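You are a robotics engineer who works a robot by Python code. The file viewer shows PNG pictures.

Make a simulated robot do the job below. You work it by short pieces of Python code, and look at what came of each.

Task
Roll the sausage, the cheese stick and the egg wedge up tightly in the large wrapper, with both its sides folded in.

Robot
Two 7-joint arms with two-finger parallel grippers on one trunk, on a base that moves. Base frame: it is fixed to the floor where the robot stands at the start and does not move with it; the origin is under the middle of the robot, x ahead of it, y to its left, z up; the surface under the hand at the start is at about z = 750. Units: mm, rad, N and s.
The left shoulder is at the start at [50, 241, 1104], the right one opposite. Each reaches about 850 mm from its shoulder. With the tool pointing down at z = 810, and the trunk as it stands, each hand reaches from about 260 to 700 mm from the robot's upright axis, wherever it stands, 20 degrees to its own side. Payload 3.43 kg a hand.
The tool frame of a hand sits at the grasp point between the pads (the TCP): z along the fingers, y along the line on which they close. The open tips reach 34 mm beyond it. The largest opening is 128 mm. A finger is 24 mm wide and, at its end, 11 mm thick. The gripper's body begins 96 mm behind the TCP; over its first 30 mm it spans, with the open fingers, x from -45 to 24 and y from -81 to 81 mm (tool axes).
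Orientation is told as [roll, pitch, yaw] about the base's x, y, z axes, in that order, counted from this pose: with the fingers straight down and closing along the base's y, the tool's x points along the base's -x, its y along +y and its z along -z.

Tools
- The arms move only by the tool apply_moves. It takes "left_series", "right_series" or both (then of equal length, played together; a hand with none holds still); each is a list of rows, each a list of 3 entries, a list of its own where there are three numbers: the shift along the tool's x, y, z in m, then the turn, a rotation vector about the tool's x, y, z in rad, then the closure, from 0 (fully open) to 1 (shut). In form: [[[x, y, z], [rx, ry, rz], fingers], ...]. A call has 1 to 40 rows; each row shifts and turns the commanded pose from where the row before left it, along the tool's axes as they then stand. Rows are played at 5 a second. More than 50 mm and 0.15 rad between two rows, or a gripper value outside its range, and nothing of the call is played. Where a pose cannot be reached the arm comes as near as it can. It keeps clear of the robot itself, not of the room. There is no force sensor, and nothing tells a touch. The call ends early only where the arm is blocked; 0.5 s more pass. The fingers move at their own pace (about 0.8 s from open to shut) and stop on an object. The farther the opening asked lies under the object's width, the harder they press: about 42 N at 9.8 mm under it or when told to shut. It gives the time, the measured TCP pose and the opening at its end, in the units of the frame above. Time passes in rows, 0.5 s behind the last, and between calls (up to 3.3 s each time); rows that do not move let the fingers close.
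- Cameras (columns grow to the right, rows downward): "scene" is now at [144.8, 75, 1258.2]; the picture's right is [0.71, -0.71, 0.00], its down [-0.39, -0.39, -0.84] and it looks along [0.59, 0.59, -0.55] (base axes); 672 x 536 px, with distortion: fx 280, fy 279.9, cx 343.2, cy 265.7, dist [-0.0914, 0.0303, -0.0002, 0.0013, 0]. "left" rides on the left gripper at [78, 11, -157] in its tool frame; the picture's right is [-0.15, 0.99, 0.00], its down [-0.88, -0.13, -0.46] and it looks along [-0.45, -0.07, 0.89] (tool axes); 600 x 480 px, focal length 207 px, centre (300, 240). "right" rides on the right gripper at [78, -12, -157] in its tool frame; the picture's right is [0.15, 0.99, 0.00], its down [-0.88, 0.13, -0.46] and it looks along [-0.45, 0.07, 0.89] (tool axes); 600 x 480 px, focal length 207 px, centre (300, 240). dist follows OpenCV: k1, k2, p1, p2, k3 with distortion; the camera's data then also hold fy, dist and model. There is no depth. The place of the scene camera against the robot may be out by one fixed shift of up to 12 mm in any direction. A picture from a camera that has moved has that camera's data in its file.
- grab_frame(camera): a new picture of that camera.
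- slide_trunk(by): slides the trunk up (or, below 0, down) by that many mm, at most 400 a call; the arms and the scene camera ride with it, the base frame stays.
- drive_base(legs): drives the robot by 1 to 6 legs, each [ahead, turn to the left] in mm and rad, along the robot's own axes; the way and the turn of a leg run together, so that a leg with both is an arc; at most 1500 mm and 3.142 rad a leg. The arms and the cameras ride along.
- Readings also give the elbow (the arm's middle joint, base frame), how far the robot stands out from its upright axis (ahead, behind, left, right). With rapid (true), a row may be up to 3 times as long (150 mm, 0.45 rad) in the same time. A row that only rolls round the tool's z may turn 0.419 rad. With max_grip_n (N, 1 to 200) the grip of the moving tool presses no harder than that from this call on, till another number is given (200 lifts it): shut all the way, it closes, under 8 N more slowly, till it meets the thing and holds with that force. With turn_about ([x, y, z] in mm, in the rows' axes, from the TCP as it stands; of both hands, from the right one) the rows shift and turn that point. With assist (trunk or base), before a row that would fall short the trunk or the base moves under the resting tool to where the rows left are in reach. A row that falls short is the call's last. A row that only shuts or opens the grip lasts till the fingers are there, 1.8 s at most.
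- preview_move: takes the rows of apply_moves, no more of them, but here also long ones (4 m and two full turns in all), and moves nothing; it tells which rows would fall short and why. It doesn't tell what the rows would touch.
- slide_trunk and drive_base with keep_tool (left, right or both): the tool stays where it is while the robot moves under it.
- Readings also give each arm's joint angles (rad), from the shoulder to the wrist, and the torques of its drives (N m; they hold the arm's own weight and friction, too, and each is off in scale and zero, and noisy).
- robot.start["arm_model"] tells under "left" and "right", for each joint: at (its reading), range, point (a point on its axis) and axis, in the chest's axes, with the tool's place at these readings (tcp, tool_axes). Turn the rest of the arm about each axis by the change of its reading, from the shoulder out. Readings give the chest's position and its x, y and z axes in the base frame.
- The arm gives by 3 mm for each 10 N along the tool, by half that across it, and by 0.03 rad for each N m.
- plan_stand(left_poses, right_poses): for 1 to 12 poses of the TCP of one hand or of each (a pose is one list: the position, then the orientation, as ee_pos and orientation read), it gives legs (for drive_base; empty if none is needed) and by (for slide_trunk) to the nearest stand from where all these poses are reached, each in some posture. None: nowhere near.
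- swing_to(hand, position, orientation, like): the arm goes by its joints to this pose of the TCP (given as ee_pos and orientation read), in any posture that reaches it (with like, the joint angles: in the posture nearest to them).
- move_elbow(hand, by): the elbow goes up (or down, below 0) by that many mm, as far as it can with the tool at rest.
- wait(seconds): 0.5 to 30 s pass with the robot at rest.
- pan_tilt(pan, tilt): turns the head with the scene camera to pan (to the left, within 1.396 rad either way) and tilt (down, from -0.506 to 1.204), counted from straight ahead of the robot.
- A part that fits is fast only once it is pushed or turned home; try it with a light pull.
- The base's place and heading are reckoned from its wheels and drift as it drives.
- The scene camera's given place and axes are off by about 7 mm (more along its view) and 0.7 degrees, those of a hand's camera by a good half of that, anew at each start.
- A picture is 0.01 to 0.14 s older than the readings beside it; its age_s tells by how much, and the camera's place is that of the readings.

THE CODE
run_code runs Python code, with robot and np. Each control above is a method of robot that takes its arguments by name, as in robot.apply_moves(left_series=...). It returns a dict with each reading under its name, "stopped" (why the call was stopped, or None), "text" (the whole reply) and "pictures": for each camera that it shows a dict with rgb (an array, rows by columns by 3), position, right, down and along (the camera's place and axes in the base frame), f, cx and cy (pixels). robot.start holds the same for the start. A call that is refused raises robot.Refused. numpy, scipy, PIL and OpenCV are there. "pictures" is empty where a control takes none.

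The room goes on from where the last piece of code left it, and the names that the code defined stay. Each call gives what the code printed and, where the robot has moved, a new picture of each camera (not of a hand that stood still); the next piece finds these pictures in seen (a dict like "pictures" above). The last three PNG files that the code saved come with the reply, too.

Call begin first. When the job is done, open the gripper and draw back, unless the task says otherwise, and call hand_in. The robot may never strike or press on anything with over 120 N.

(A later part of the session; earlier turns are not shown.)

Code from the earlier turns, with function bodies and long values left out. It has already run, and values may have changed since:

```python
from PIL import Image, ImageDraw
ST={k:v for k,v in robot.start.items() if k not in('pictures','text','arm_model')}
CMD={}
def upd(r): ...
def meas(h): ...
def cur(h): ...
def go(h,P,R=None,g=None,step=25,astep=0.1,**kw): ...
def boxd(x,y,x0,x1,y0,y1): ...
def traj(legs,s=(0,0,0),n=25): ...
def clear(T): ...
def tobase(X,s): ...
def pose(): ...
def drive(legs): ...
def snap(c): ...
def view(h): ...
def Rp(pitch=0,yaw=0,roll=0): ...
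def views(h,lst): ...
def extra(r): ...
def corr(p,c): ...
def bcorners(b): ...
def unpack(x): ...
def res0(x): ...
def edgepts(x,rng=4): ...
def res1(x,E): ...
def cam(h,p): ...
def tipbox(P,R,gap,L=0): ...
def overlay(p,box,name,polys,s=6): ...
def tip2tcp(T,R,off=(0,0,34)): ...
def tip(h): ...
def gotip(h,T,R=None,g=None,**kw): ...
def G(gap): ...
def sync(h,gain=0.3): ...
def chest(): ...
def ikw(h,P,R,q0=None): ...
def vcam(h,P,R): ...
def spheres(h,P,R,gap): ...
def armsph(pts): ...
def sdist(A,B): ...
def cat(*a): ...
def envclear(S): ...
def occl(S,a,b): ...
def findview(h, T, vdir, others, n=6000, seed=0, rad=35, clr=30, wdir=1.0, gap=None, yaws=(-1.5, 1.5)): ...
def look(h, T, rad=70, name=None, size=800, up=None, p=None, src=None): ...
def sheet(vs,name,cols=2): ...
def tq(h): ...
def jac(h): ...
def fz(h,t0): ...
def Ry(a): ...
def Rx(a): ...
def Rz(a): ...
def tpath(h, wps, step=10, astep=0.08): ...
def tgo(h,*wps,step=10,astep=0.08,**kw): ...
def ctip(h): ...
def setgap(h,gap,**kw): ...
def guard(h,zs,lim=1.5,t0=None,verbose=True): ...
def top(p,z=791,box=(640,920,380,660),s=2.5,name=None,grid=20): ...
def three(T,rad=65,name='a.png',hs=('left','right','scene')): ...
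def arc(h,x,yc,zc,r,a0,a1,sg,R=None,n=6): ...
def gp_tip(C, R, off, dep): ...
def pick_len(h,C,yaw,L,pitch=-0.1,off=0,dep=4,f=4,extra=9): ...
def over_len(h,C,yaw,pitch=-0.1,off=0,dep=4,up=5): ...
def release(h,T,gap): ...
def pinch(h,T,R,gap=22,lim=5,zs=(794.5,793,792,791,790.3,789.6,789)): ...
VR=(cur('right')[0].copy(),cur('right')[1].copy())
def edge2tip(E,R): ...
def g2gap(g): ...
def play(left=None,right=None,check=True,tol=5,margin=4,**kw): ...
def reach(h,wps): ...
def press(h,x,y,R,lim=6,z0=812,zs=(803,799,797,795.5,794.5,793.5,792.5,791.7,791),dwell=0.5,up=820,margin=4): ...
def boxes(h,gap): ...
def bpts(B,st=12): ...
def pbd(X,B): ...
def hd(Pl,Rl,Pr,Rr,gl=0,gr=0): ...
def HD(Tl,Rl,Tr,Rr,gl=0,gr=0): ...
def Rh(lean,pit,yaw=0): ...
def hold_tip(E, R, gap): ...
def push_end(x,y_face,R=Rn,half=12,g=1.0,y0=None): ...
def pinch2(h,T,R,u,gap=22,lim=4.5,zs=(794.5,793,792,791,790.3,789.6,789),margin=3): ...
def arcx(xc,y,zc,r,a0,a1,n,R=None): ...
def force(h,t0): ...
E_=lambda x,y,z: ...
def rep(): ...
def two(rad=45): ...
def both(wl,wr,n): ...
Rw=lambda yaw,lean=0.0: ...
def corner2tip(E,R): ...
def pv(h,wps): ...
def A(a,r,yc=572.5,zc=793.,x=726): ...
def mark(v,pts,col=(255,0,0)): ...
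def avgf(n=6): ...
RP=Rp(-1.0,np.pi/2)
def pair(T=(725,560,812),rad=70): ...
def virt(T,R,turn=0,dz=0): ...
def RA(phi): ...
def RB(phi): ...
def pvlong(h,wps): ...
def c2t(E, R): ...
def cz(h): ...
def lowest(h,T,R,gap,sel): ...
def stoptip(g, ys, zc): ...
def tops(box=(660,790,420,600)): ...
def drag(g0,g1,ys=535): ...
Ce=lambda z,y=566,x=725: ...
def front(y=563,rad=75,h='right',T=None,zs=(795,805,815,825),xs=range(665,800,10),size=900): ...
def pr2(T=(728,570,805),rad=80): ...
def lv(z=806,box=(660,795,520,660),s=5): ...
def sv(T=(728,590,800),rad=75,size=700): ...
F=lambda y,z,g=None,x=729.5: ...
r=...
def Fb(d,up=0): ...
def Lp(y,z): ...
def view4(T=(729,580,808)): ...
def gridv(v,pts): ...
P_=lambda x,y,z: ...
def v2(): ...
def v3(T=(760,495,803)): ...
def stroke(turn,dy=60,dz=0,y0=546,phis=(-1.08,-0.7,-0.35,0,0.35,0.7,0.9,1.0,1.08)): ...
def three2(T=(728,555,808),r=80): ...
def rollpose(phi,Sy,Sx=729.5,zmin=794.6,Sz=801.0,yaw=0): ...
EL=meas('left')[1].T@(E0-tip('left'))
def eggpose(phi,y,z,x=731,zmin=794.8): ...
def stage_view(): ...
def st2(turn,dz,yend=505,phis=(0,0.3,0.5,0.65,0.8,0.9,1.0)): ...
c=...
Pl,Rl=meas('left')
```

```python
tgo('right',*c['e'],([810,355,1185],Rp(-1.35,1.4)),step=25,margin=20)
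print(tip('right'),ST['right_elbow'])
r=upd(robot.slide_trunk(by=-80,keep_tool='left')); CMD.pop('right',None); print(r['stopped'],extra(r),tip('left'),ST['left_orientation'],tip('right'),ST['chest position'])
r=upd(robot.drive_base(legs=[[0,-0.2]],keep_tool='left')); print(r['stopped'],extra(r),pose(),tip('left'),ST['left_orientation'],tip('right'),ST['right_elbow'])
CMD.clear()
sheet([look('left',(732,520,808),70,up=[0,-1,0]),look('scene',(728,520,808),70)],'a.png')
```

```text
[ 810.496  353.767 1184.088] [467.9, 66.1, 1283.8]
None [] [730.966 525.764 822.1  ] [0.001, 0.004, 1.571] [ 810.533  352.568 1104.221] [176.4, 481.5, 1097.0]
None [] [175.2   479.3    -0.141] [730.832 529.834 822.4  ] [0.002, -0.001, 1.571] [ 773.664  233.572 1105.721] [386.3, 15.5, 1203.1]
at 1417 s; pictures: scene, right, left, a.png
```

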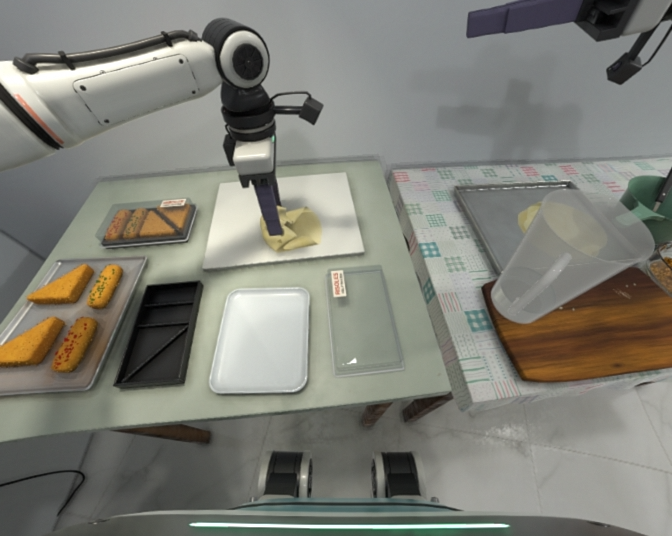

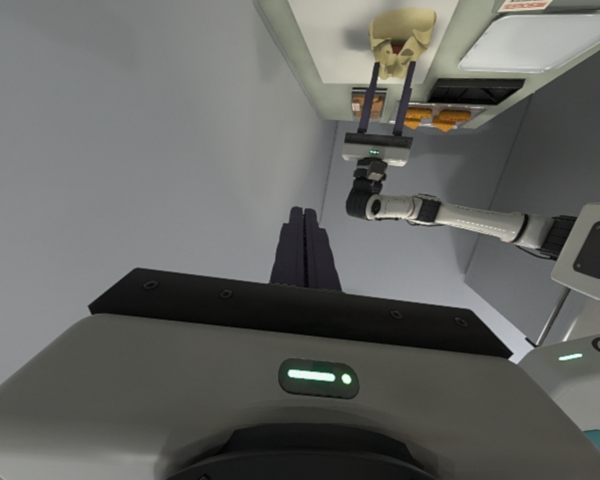

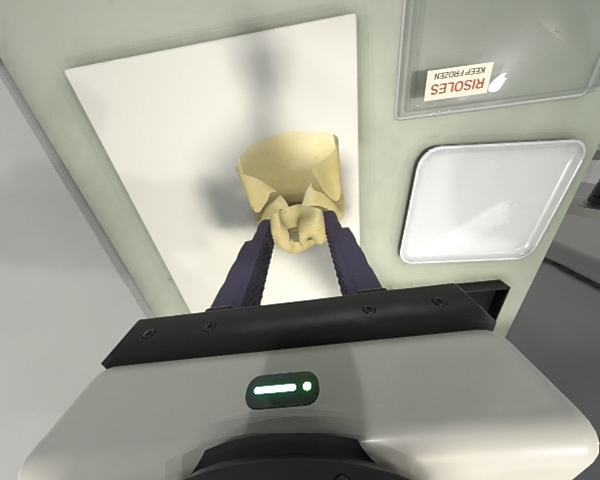

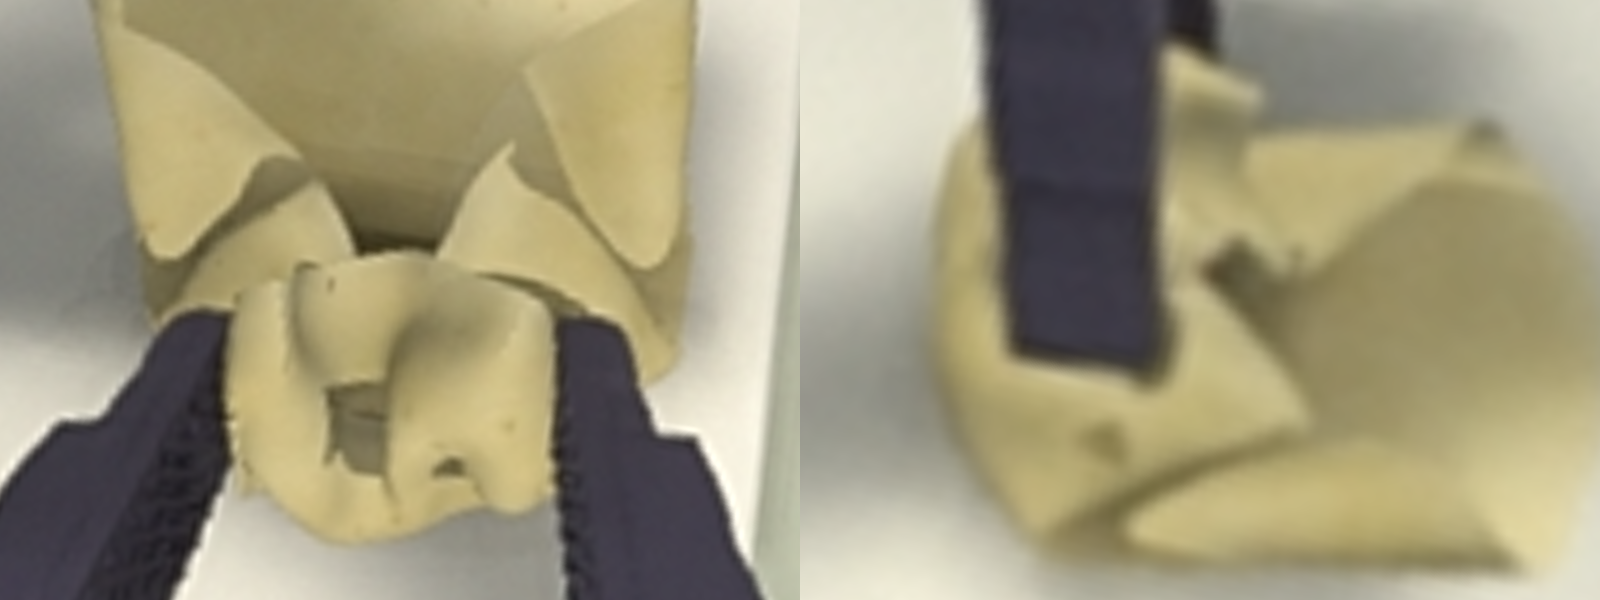

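```python
r=upd(robot.drive_base(legs=[[0,-0.2]],keep_tool='left')); print(r['stopped'],extra(r),pose(),tip('left'),ST['left_orientation'],tip('right'),ST['right_elbow'])
CMD.clear()
def sv2(T=(732,520,808),r=70):
    sheet([look('left',T,r,up=[0,0,1] if cur('left')[1][1,2]>0.2 else [0,-1,0]),look('scene',T,r)],'a.png')
    pl=cam('left',snap('left')); print(pl['position'])
    print('egg',tip('left')+meas('left')[1]@EL,cz('left'),ST['left_finger_gap'],ST['left_orientation']); return pl
pl=sv2(); top(pl,793,(650,810,350,600),3.5,None,10).save('b.png')
print(pvlong('left',st2(0,0,phis=(0,0.3,0.5,0.65,0.8,0.9,1.0,1.05))))
```

```text
None [] [179.6  476.    -0.33] [731.865 533.236 821.8  ] [0.001, -0.004, 1.578] [ 714.398  123.676 1104.421] [288.3, -13.9, 1204.5]
[ 719.695  449.695 1017.371]
egg [731.818 540.208 826.284] [731.951 521.236 821.752] 50.9 [0.001, -0.004, 1.578]
left hand would fall short: row 8 (row 8: joint 6 at its end (1 is at the shoulder); short by 3.0 mm and 0.07 rad; no clear posture reaches the last pose from here; it does with the base 100.0 mm ahead and 0.0 to the left; it does with the tool turned by [-0.192, -0.087, -0.157] rad about the base axes; with assist the robot looks for a place from which the rows are in reach)
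at 1419 s; pictures: scene, right, left, a.png, b.png
```

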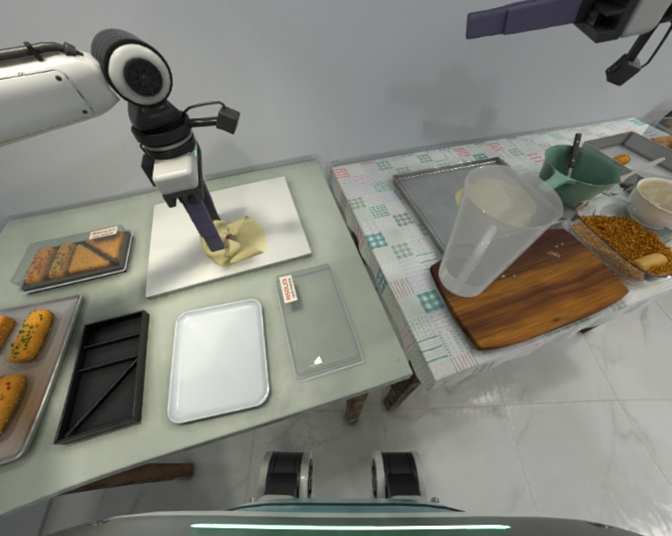

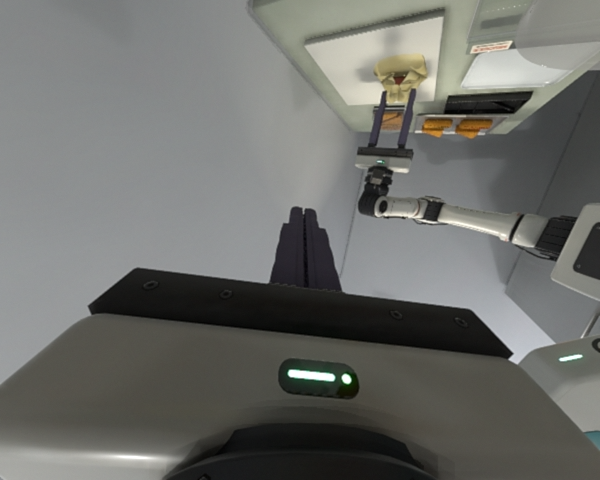

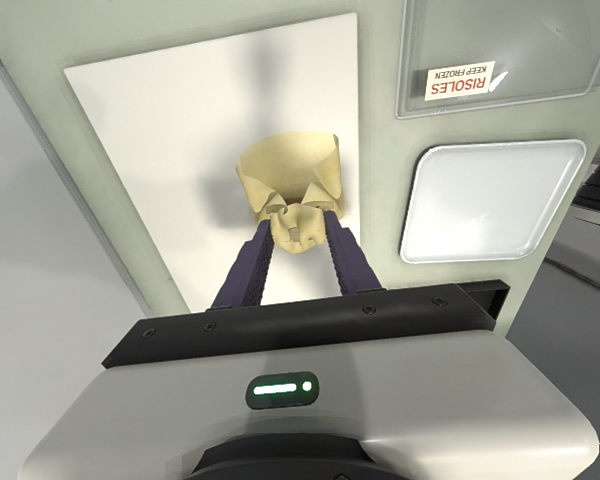

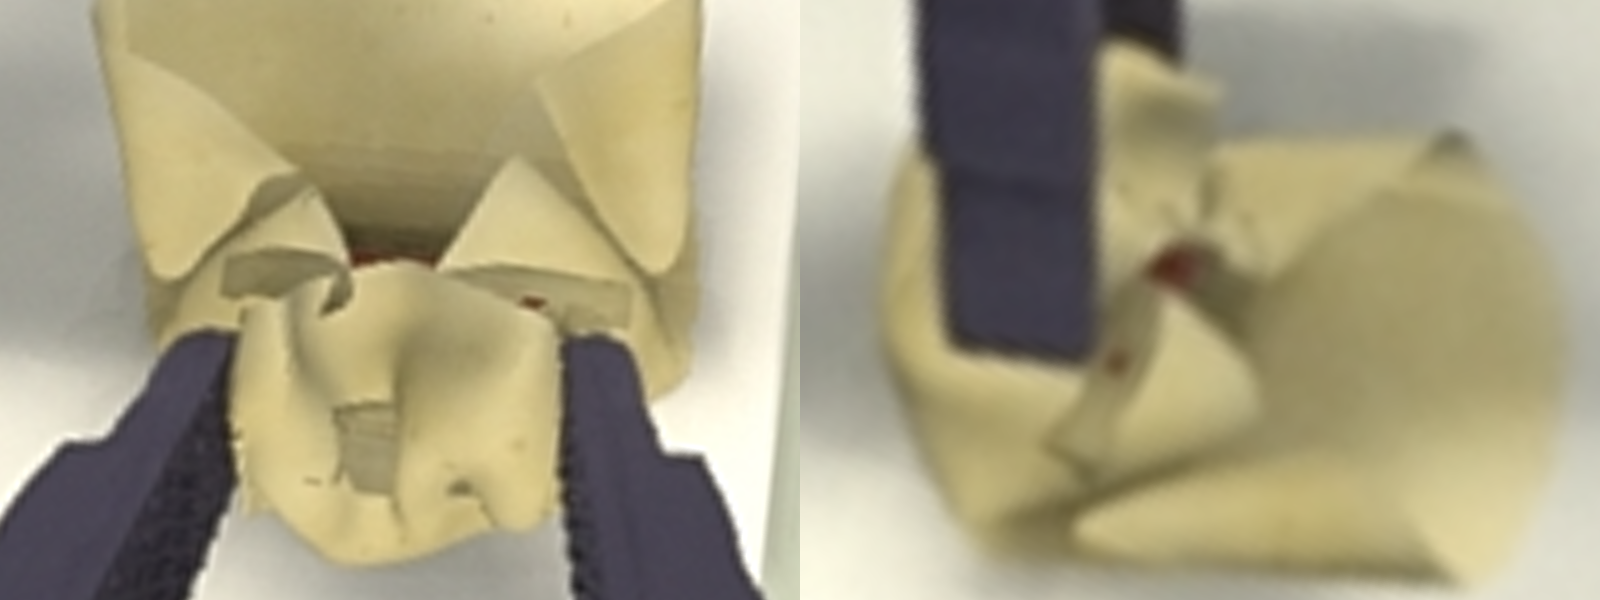

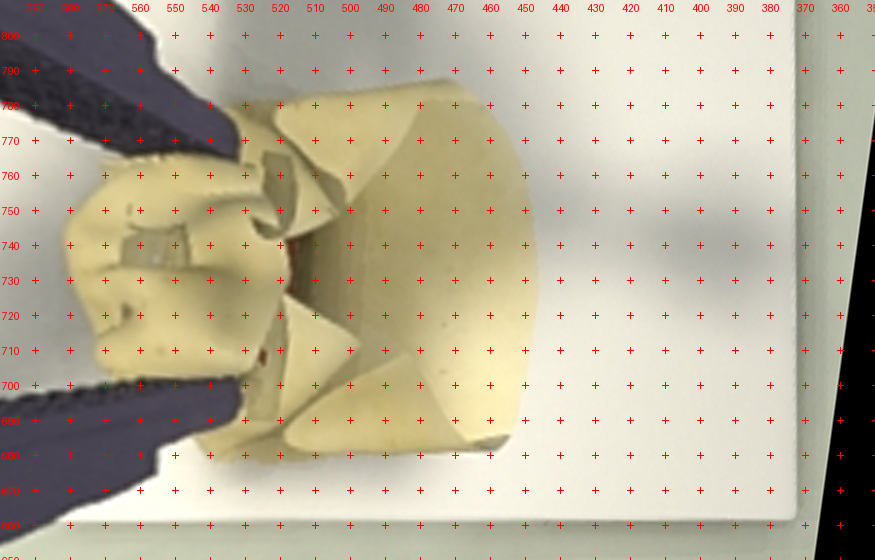

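```python
EX=731.8
tl=tq('left')
tgo('left',eggpose(0.15,535,824,EX),eggpose(0.35,529,822,EX),step=2,astep=0.04,margin=10)
pl=sv2((732,515,808),65); print(force('left',tl))
top(pl,801,(660,810,420,600),5,None,10).save('b.png')
```

```text
[718.332 379.886 970.263]
egg [730.659 528.347 821.778] [730.635 512.058 811.047] 50.9 [-0.001, -0.352, 1.569]
[0.5 1.2 2.4]
at 1422 s; pictures: scene, left, a.png, b.png
```

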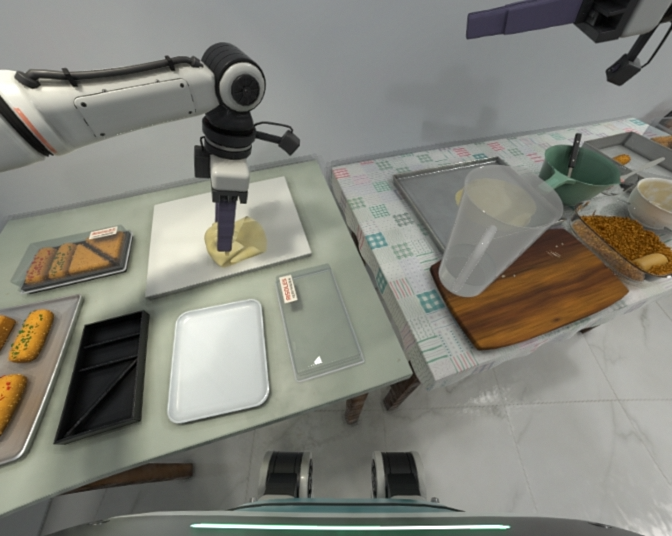

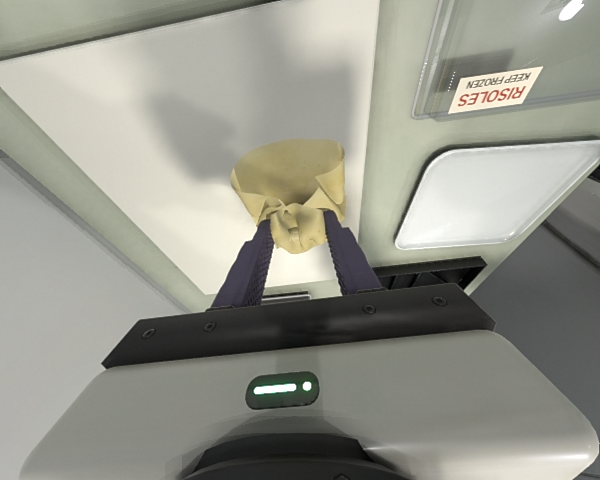

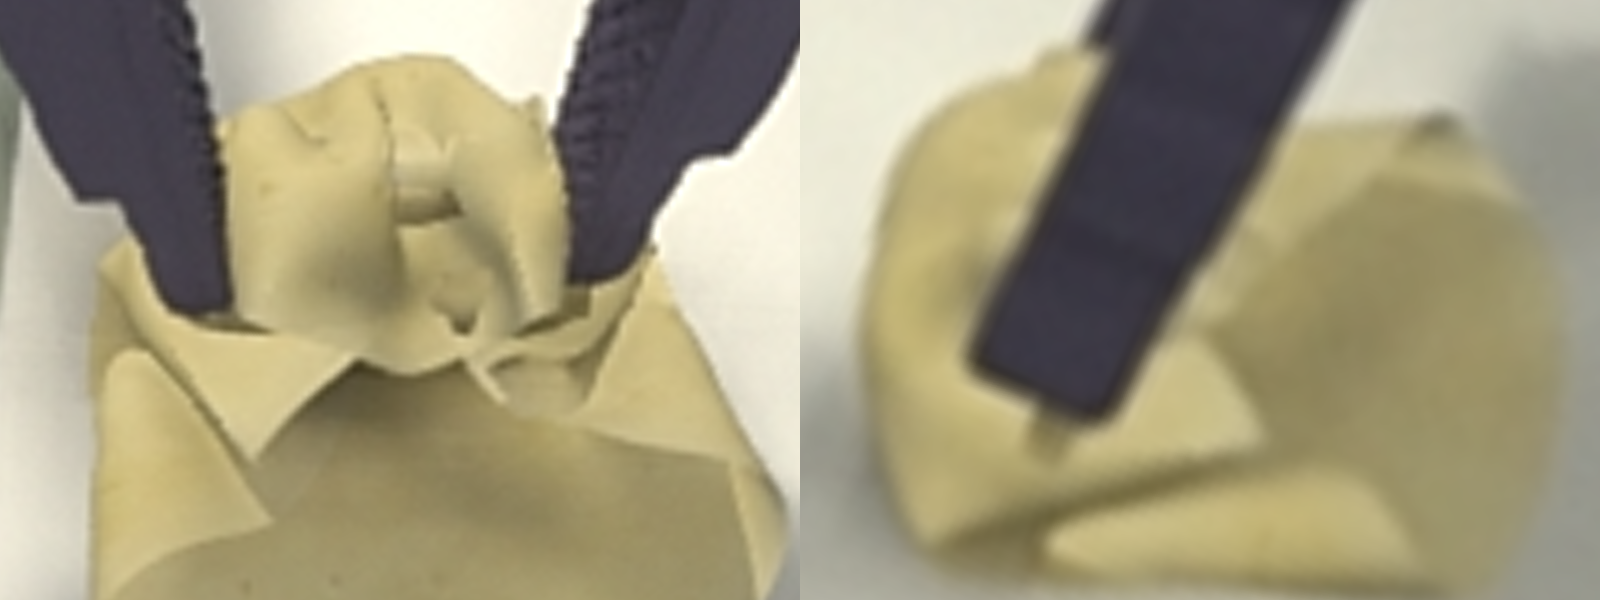

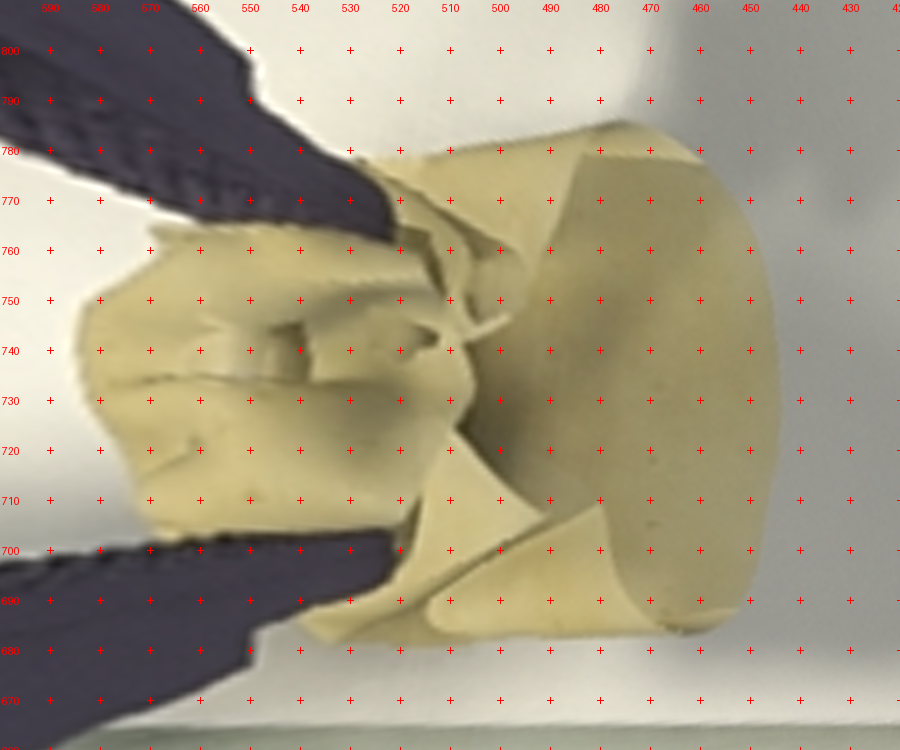

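```python
tgo('left',eggpose(0.6,520,822,EX),step=2,astep=0.04,margin=10)
v1=[look('left',(732,510,808),65),look('scene',(732,510,808),65)]; print(cz('left'),ST['left_finger_gap'])
tgo('left',eggpose(0.85,511,819.5,EX),step=2,astep=0.04,margin=10)
v1+=[look('left',(732,510,808),65),look('scene',(732,510,808),65)]; print(cz('left'),ST['left_finger_gap'],tip('left')+meas('left')[1]@EL)
sheet(v1,'a.png')
```

```text
[731.11  507.629 808.872] 50.9
[730.45  500.592 801.628] 50.9 [730.439 509.795 818.827]
at 1425 s; pictures: scene, left, a.png
```

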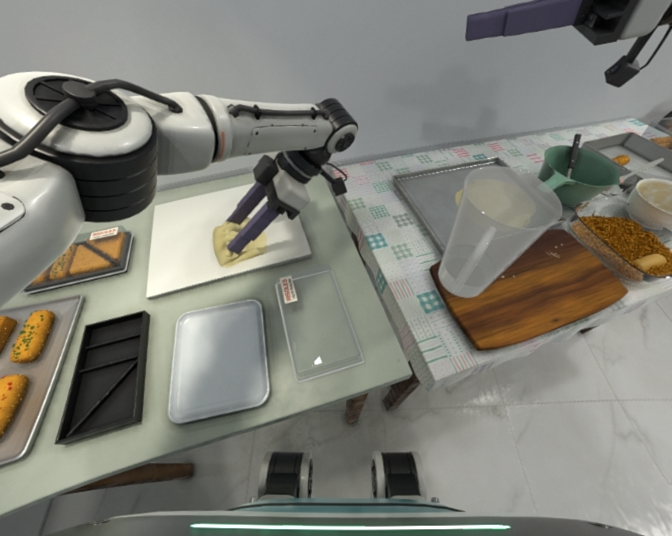

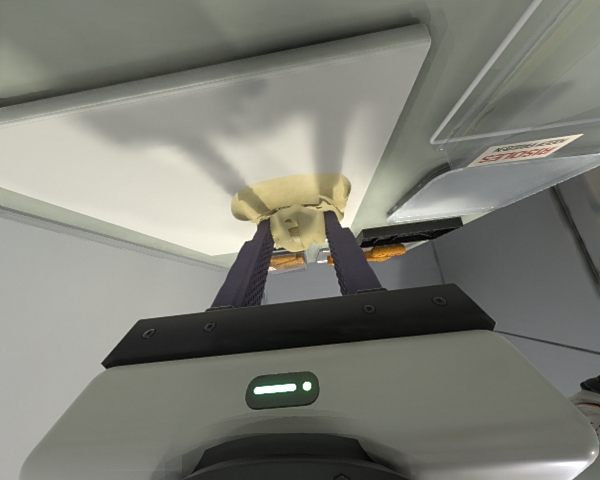

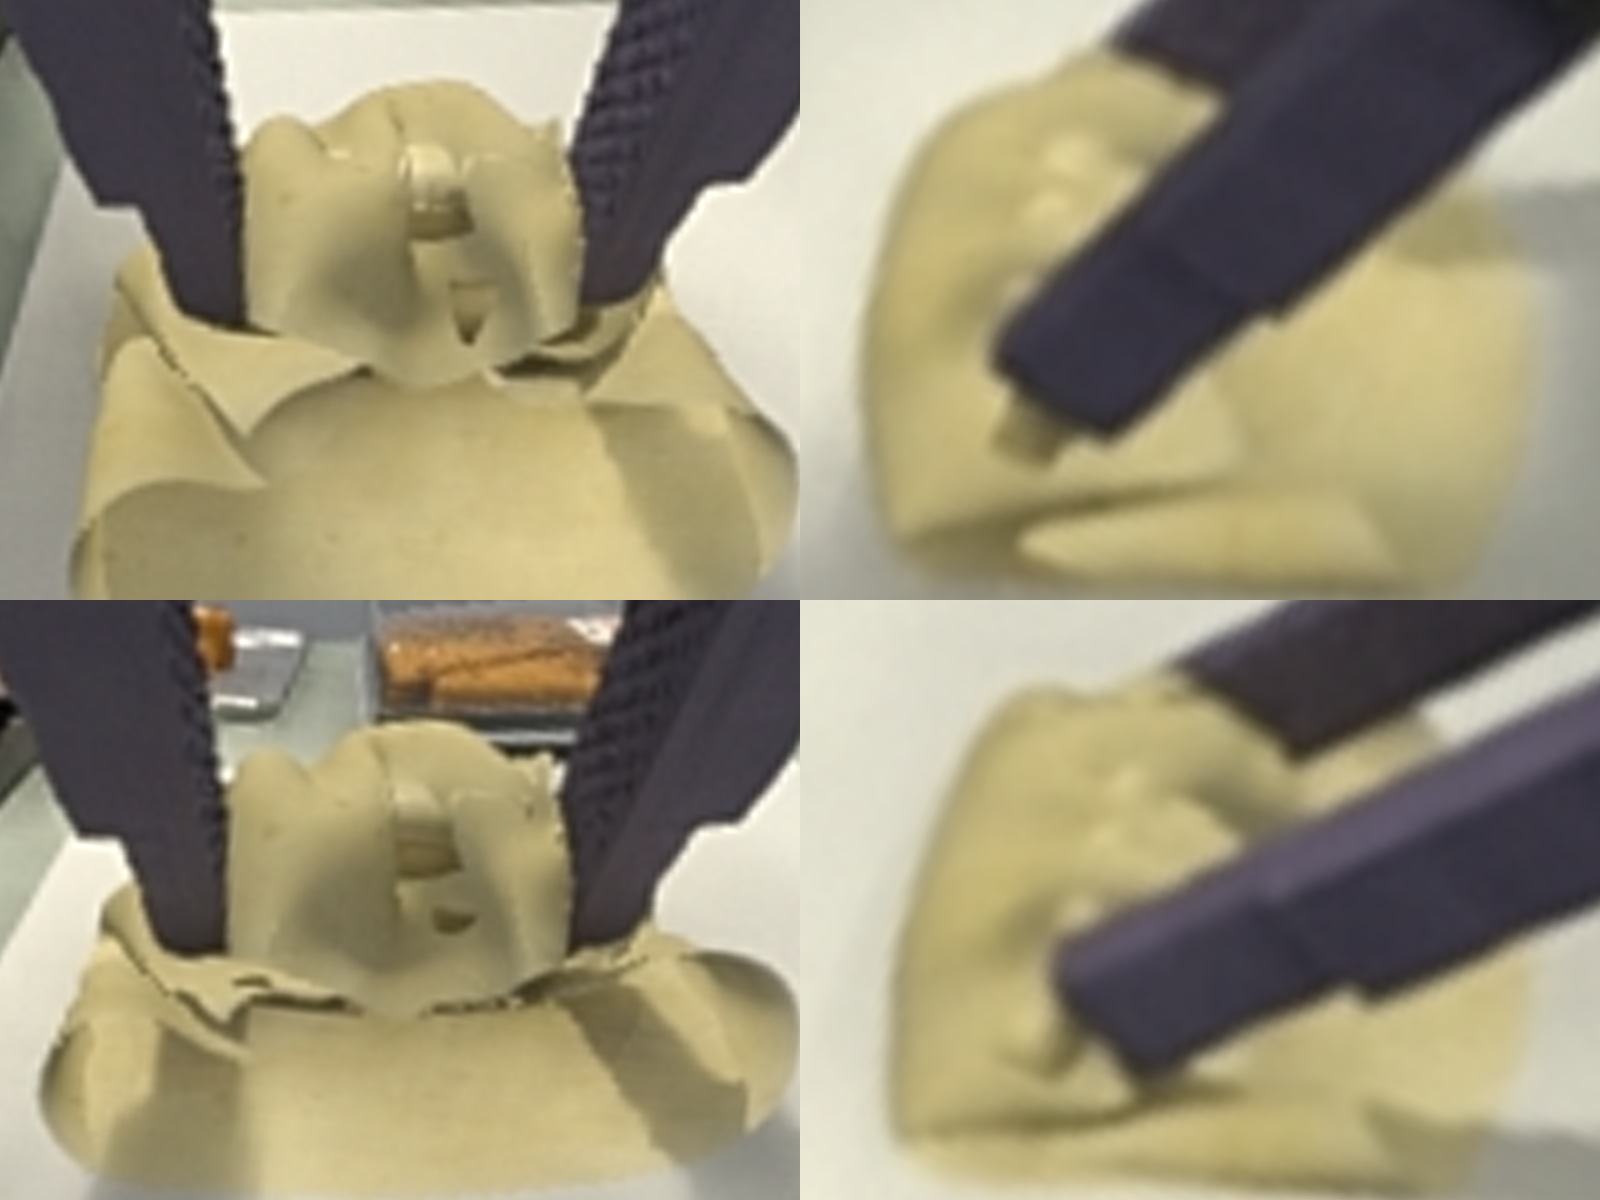

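```python
tgo('left',eggpose(0.98,503,816.5,EX),step=2,astep=0.04,margin=10)
print(cz('left'),ST['left_finger_gap'],tip('left')+meas('left')[1]@EL,ST['left_joint angles'])
a=look('left',(732,505,808),65,size=1000); Image.fromarray(a['rgb']).save('a.png')
b=look('scene',(722,505,808),60,size=1000); print(b['position'])
T=tip('left'); R=meas('left')[1]
pts=[T+R@np.array([s*12,37,0]) for s in (1,-1)]+[[690,y,793] for y in (540,530,520,510,500,450)]+[[700,y,810] for y in (540,530,520)]+[[730,y,822] for y in (530,520,510,500)]
mark(b,pts).save('b.png')
Image.fromarray(look('right',(730,505,808),90,size=800)['rgb']).save('c.png')
```

```text
[730.13  497.075 798.218] 50.9 [730.123 504.189 816.38 ] [1.412, -0.3, -2.201, 0.29, 1.485, -2.03, 2.416]
[ 321.4  430.1 1218.6]
at 1429 s; pictures: scene, left, a.png, b.png, c.png
```

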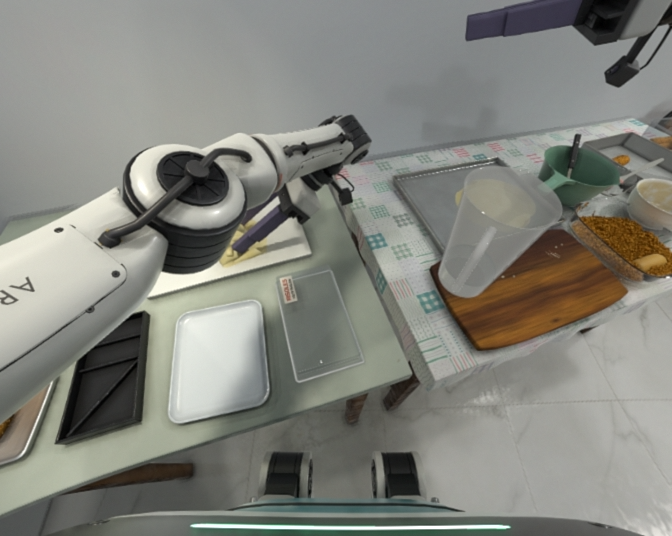

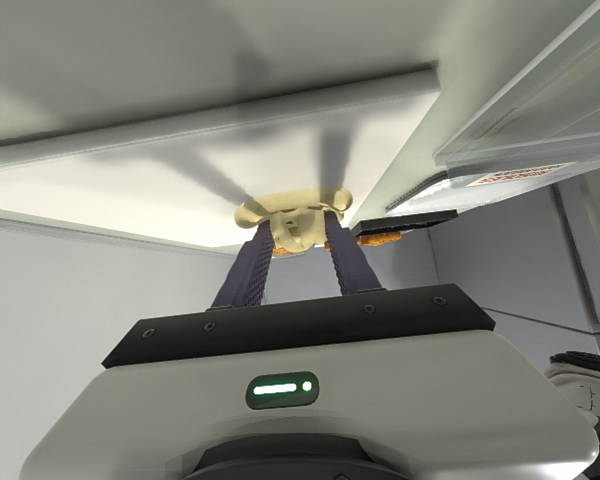

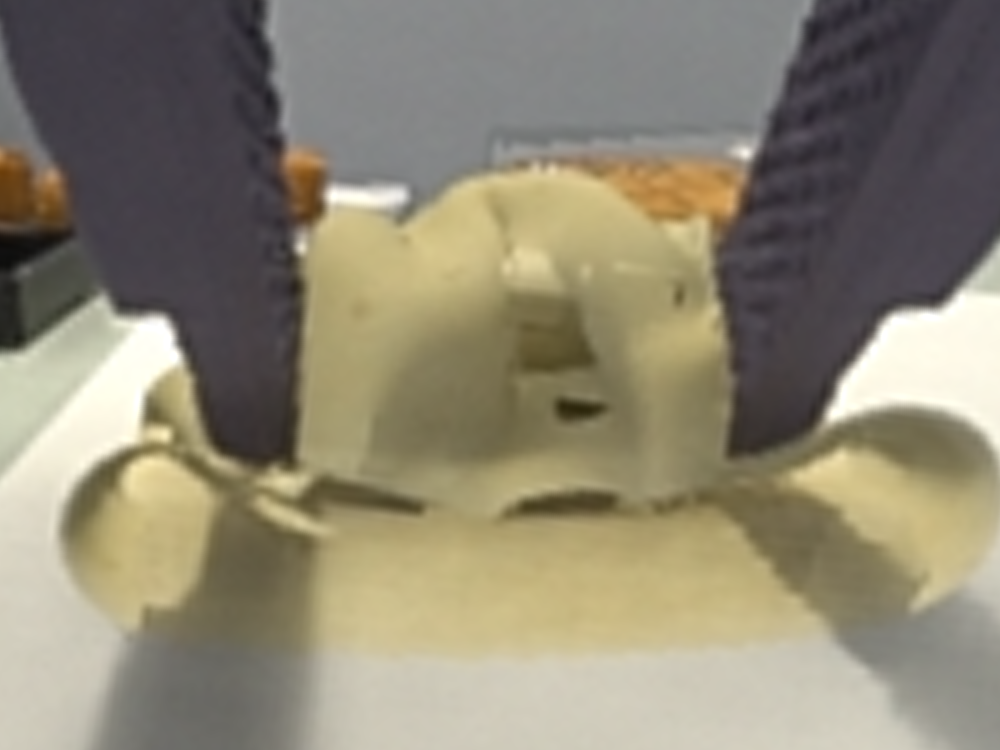

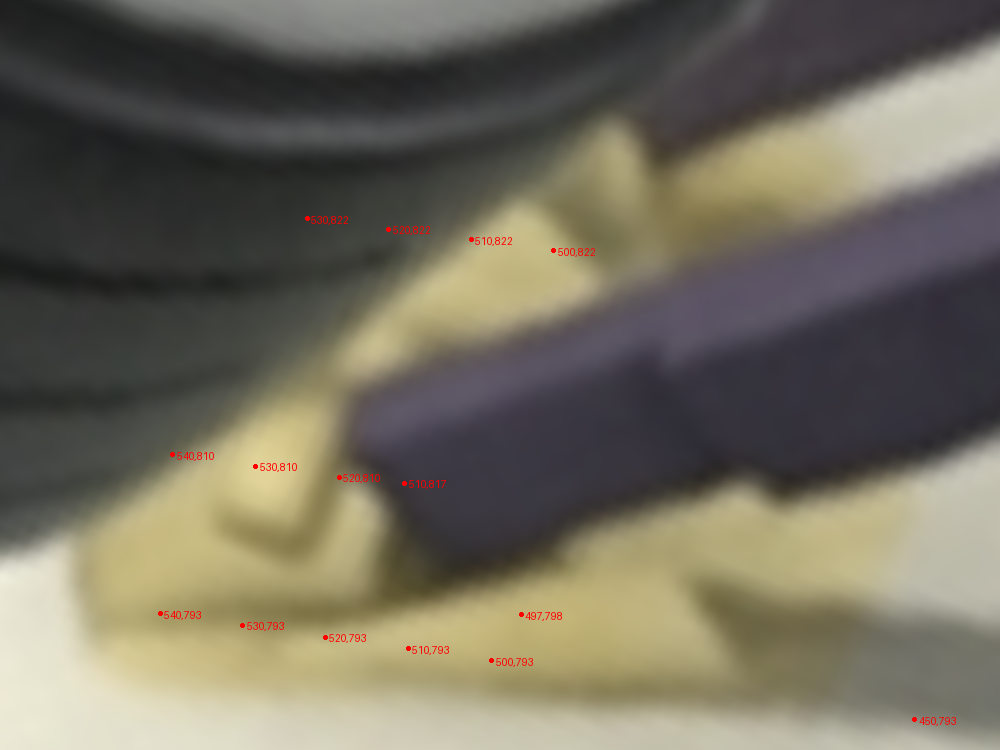

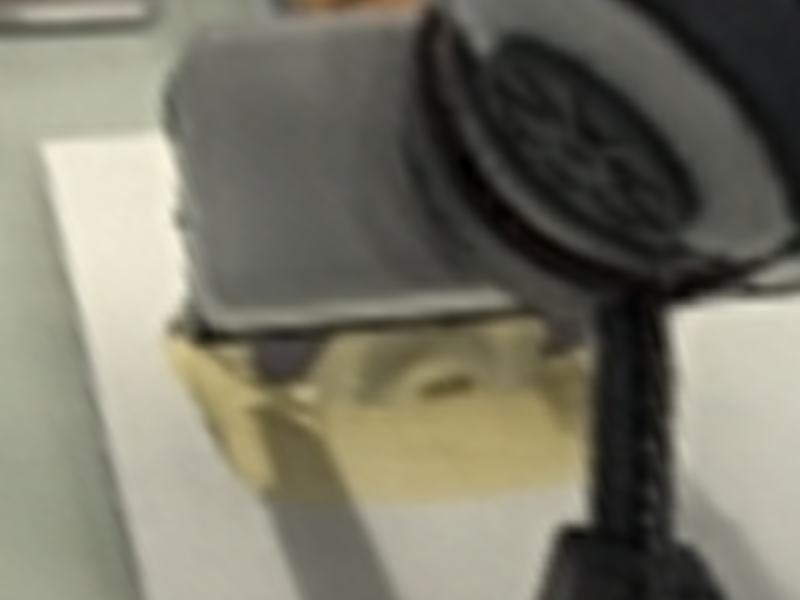

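```python
w=[eggpose(0.93,497,815.3,EX),eggpose(0.85,491,814,EX)]
print(pvlong('left',w+[eggpose(0.7,487,812,EX),eggpose(0.55,486,809,EX)]))
tgo('left',*w,step=2,astep=0.04,margin=10)
def sv3(T=(728,500,806)):
    print(cz('left'),ST['left_finger_gap'],tip('left')+meas('left')[1]@EL,ST['left_orientation'])
    a=look('left',T,65,size=900); Image.fromarray(a['rgb']).save('a.png')
    b=look('scene',(722,T[1],808),60,size=900); Tt=tip('left'); R=meas('left')[1]; g=ST['left_finger_gap']
    pts=[Tt+R@np.array([s*12,g/2+11,0]) for s in (1,-1)]+[[690,y,793] for y in (540,530,520,510,500,490,480,450)]
    mark(b,pts).save('b.png')
sv3()
```

```text
every row is in reach
[732.062 483.582 799.502] 50.9 [732.146 493.007 816.58 ] [0.007, -0.836, 1.565]
at 1432 s; pictures: scene, left, a.png, b.png
```

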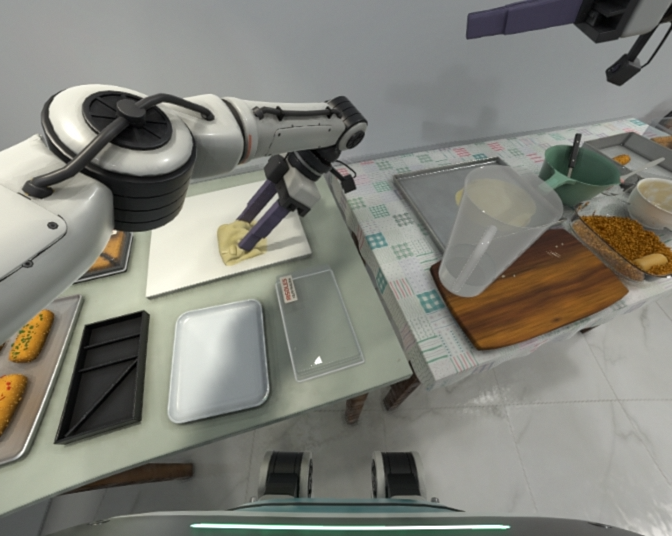

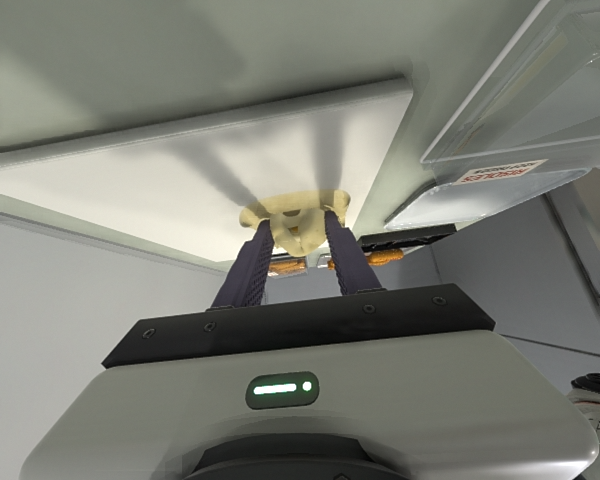

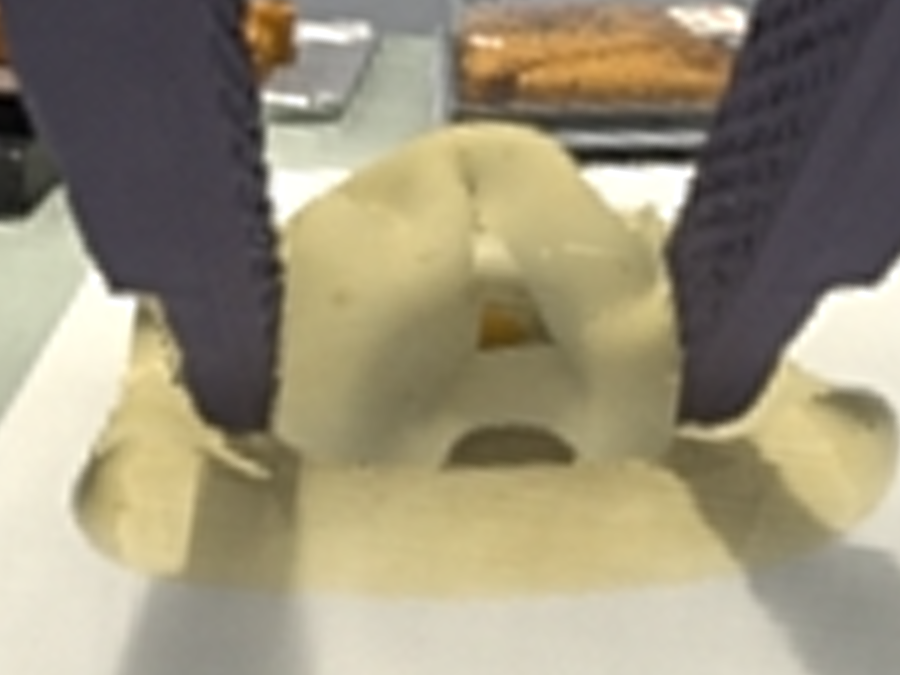

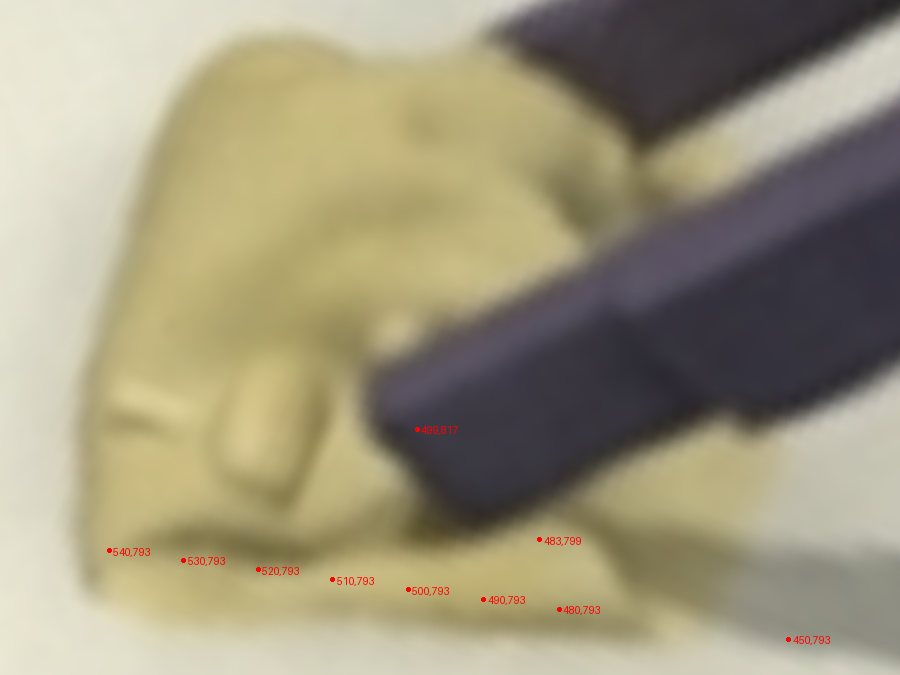

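```python
def hit(v,u,z):
    d=v['along']+(u[0]-v['cx'])/v['f']*v['right']+(u[1]-v['cy'])/v['f']*v['down']; return np.round(v['position']+d*(z-v['position'][2])/d[2],1)
a=look('left',(728,500,806),65,size=900); print(a['position'])
for u in ((470,597),(380,466),(510,464),(630,458),(200,580),(760,565)): print(u,hit(a,u,793))
pl=cam('left',snap('left')); top(pl,792.5,(650,810,350,560),4,None,10).save('b.png')
ps=snap('scene'); top(ps,795,(650,810,400,600),4,None,10).save('c.png')
```

```text
[718.037 291.889 877.65 ]
(470, 597) [727.7 446.6 793. ]
(380, 466) [717.6 484.1 793. ]
(510, 464) [735.5 483.9 793. ]
(630, 458) [752.3 485.2 793. ]
(200, 580) [696.5 452.2 793. ]
(760, 565) [762.7 452.8 793. ]
at 1432 s; pictures: b.png, c.png
```

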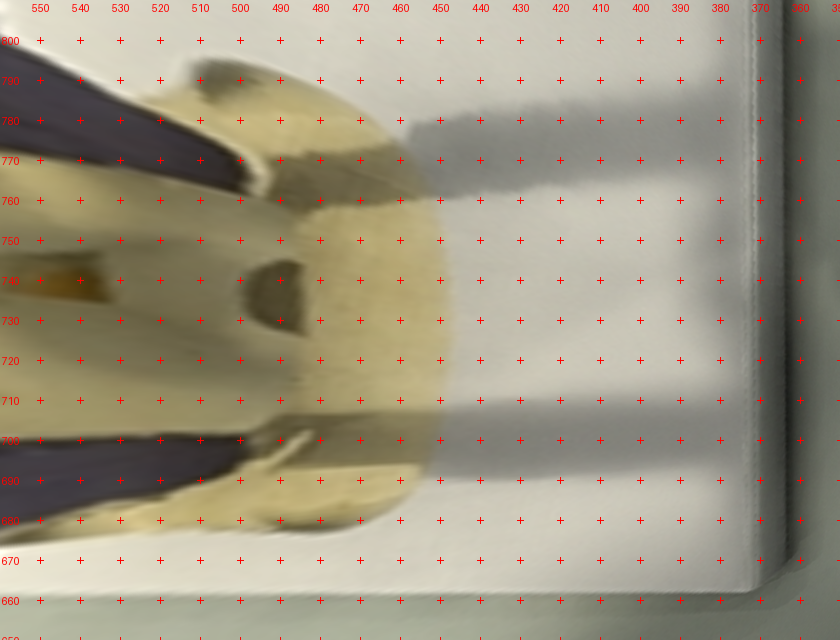

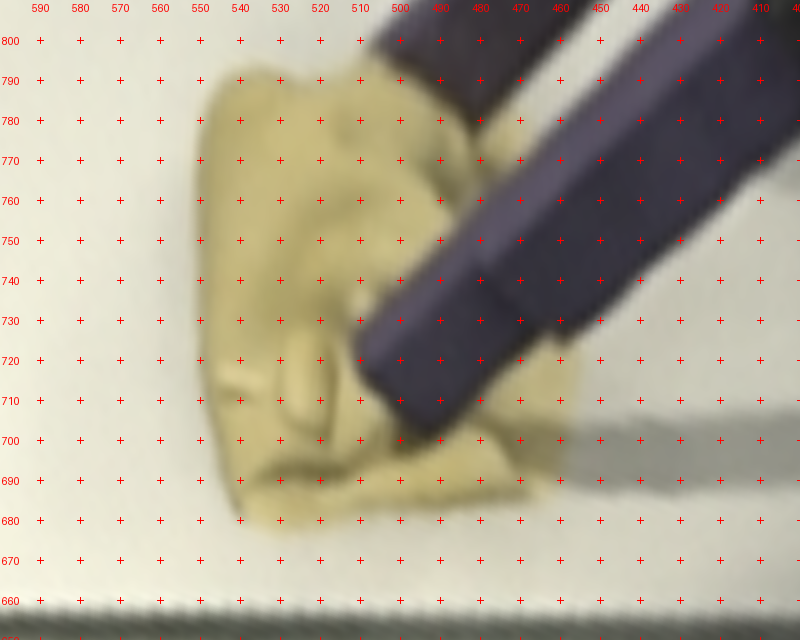

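```python
w=[eggpose(0.85,490,811.5,EX,zmin=793.5),eggpose(0.83,482,811.2,EX,zmin=793.5)]
print(pvlong('left',w))
tl=tq('left')
tgo('left',w[0],step=1.5,astep=0.04,margin=10); print(cz('left'),force('left',tl))
tgo('left',w[1],step=1.5,astep=0.04,margin=10); print(force('left',tl))
sv3((728,495,806))
pl=cam('left',snap('left')); top(pl,793,(660,810,400,540),5,None,10).save('c.png')
```

```text
every row is in reach
[730.479 481.614 793.519] [ 0.6 -0.2  0.2]
[0.7 0.1 0.5]
[730.274 472.145 796.065] 50.9 [730.371 481.91  812.951] [0.007, -0.816, 1.564]
at 1434 s; pictures: scene, left, a.png, b.png, c.png
```

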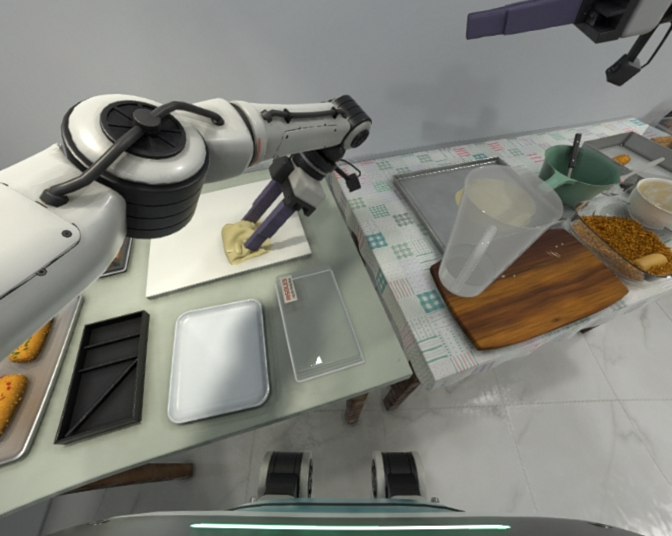

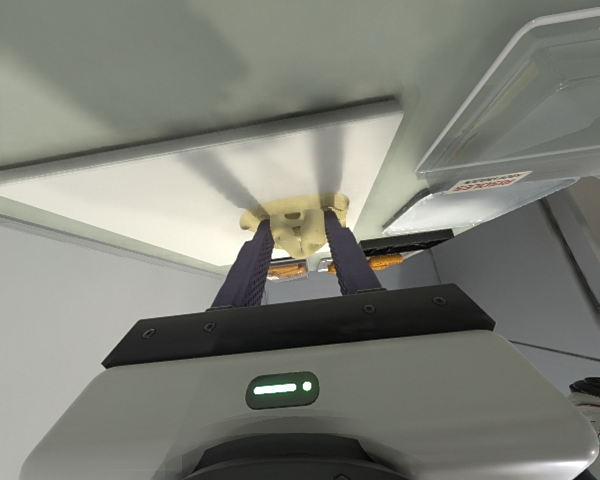

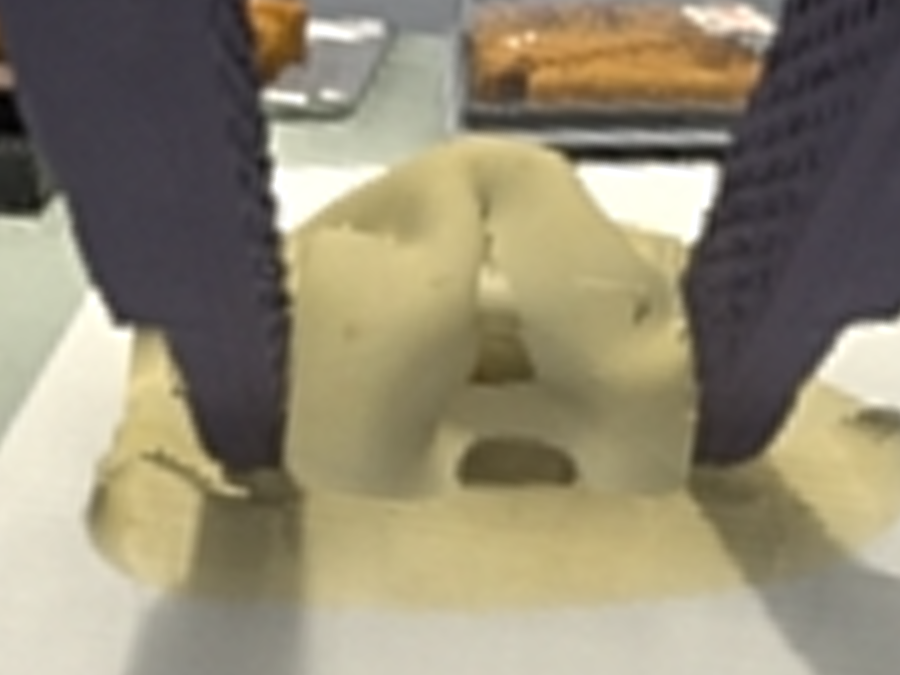

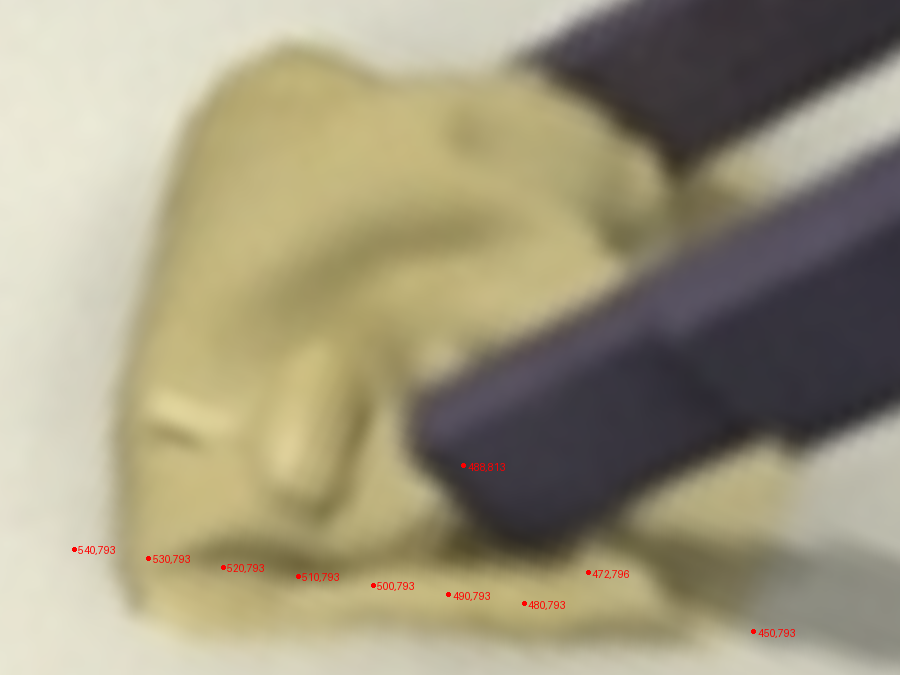

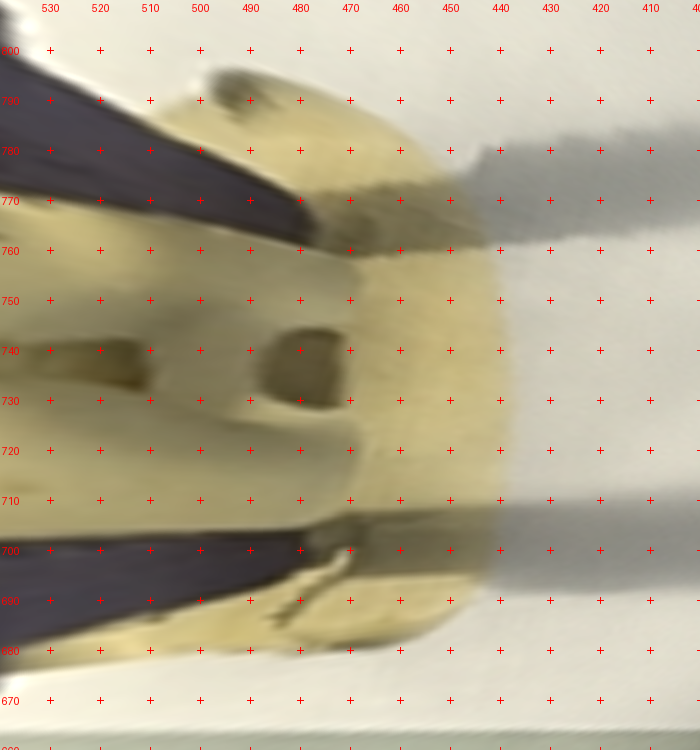

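```python
tgo('left',eggpose(0.83,485,811.4,EX,zmin=793.5),step=1.5,astep=0.04,margin=10); print(cz('left'))
ims=[]
for g in (57,68,86):
    go('left',None,None,G(g),check=False,max_grip_n=200); print(ST['left_finger_gap'])
    ims+=[look('left',(728,495,806),65),look('scene',(725,495,806),65)]
sheet(ims,'a.png')
```

```text
[729.725 475.345 794.565]
57.0
68.1
85.9
at 1438 s; pictures: scene, left, a.png
```

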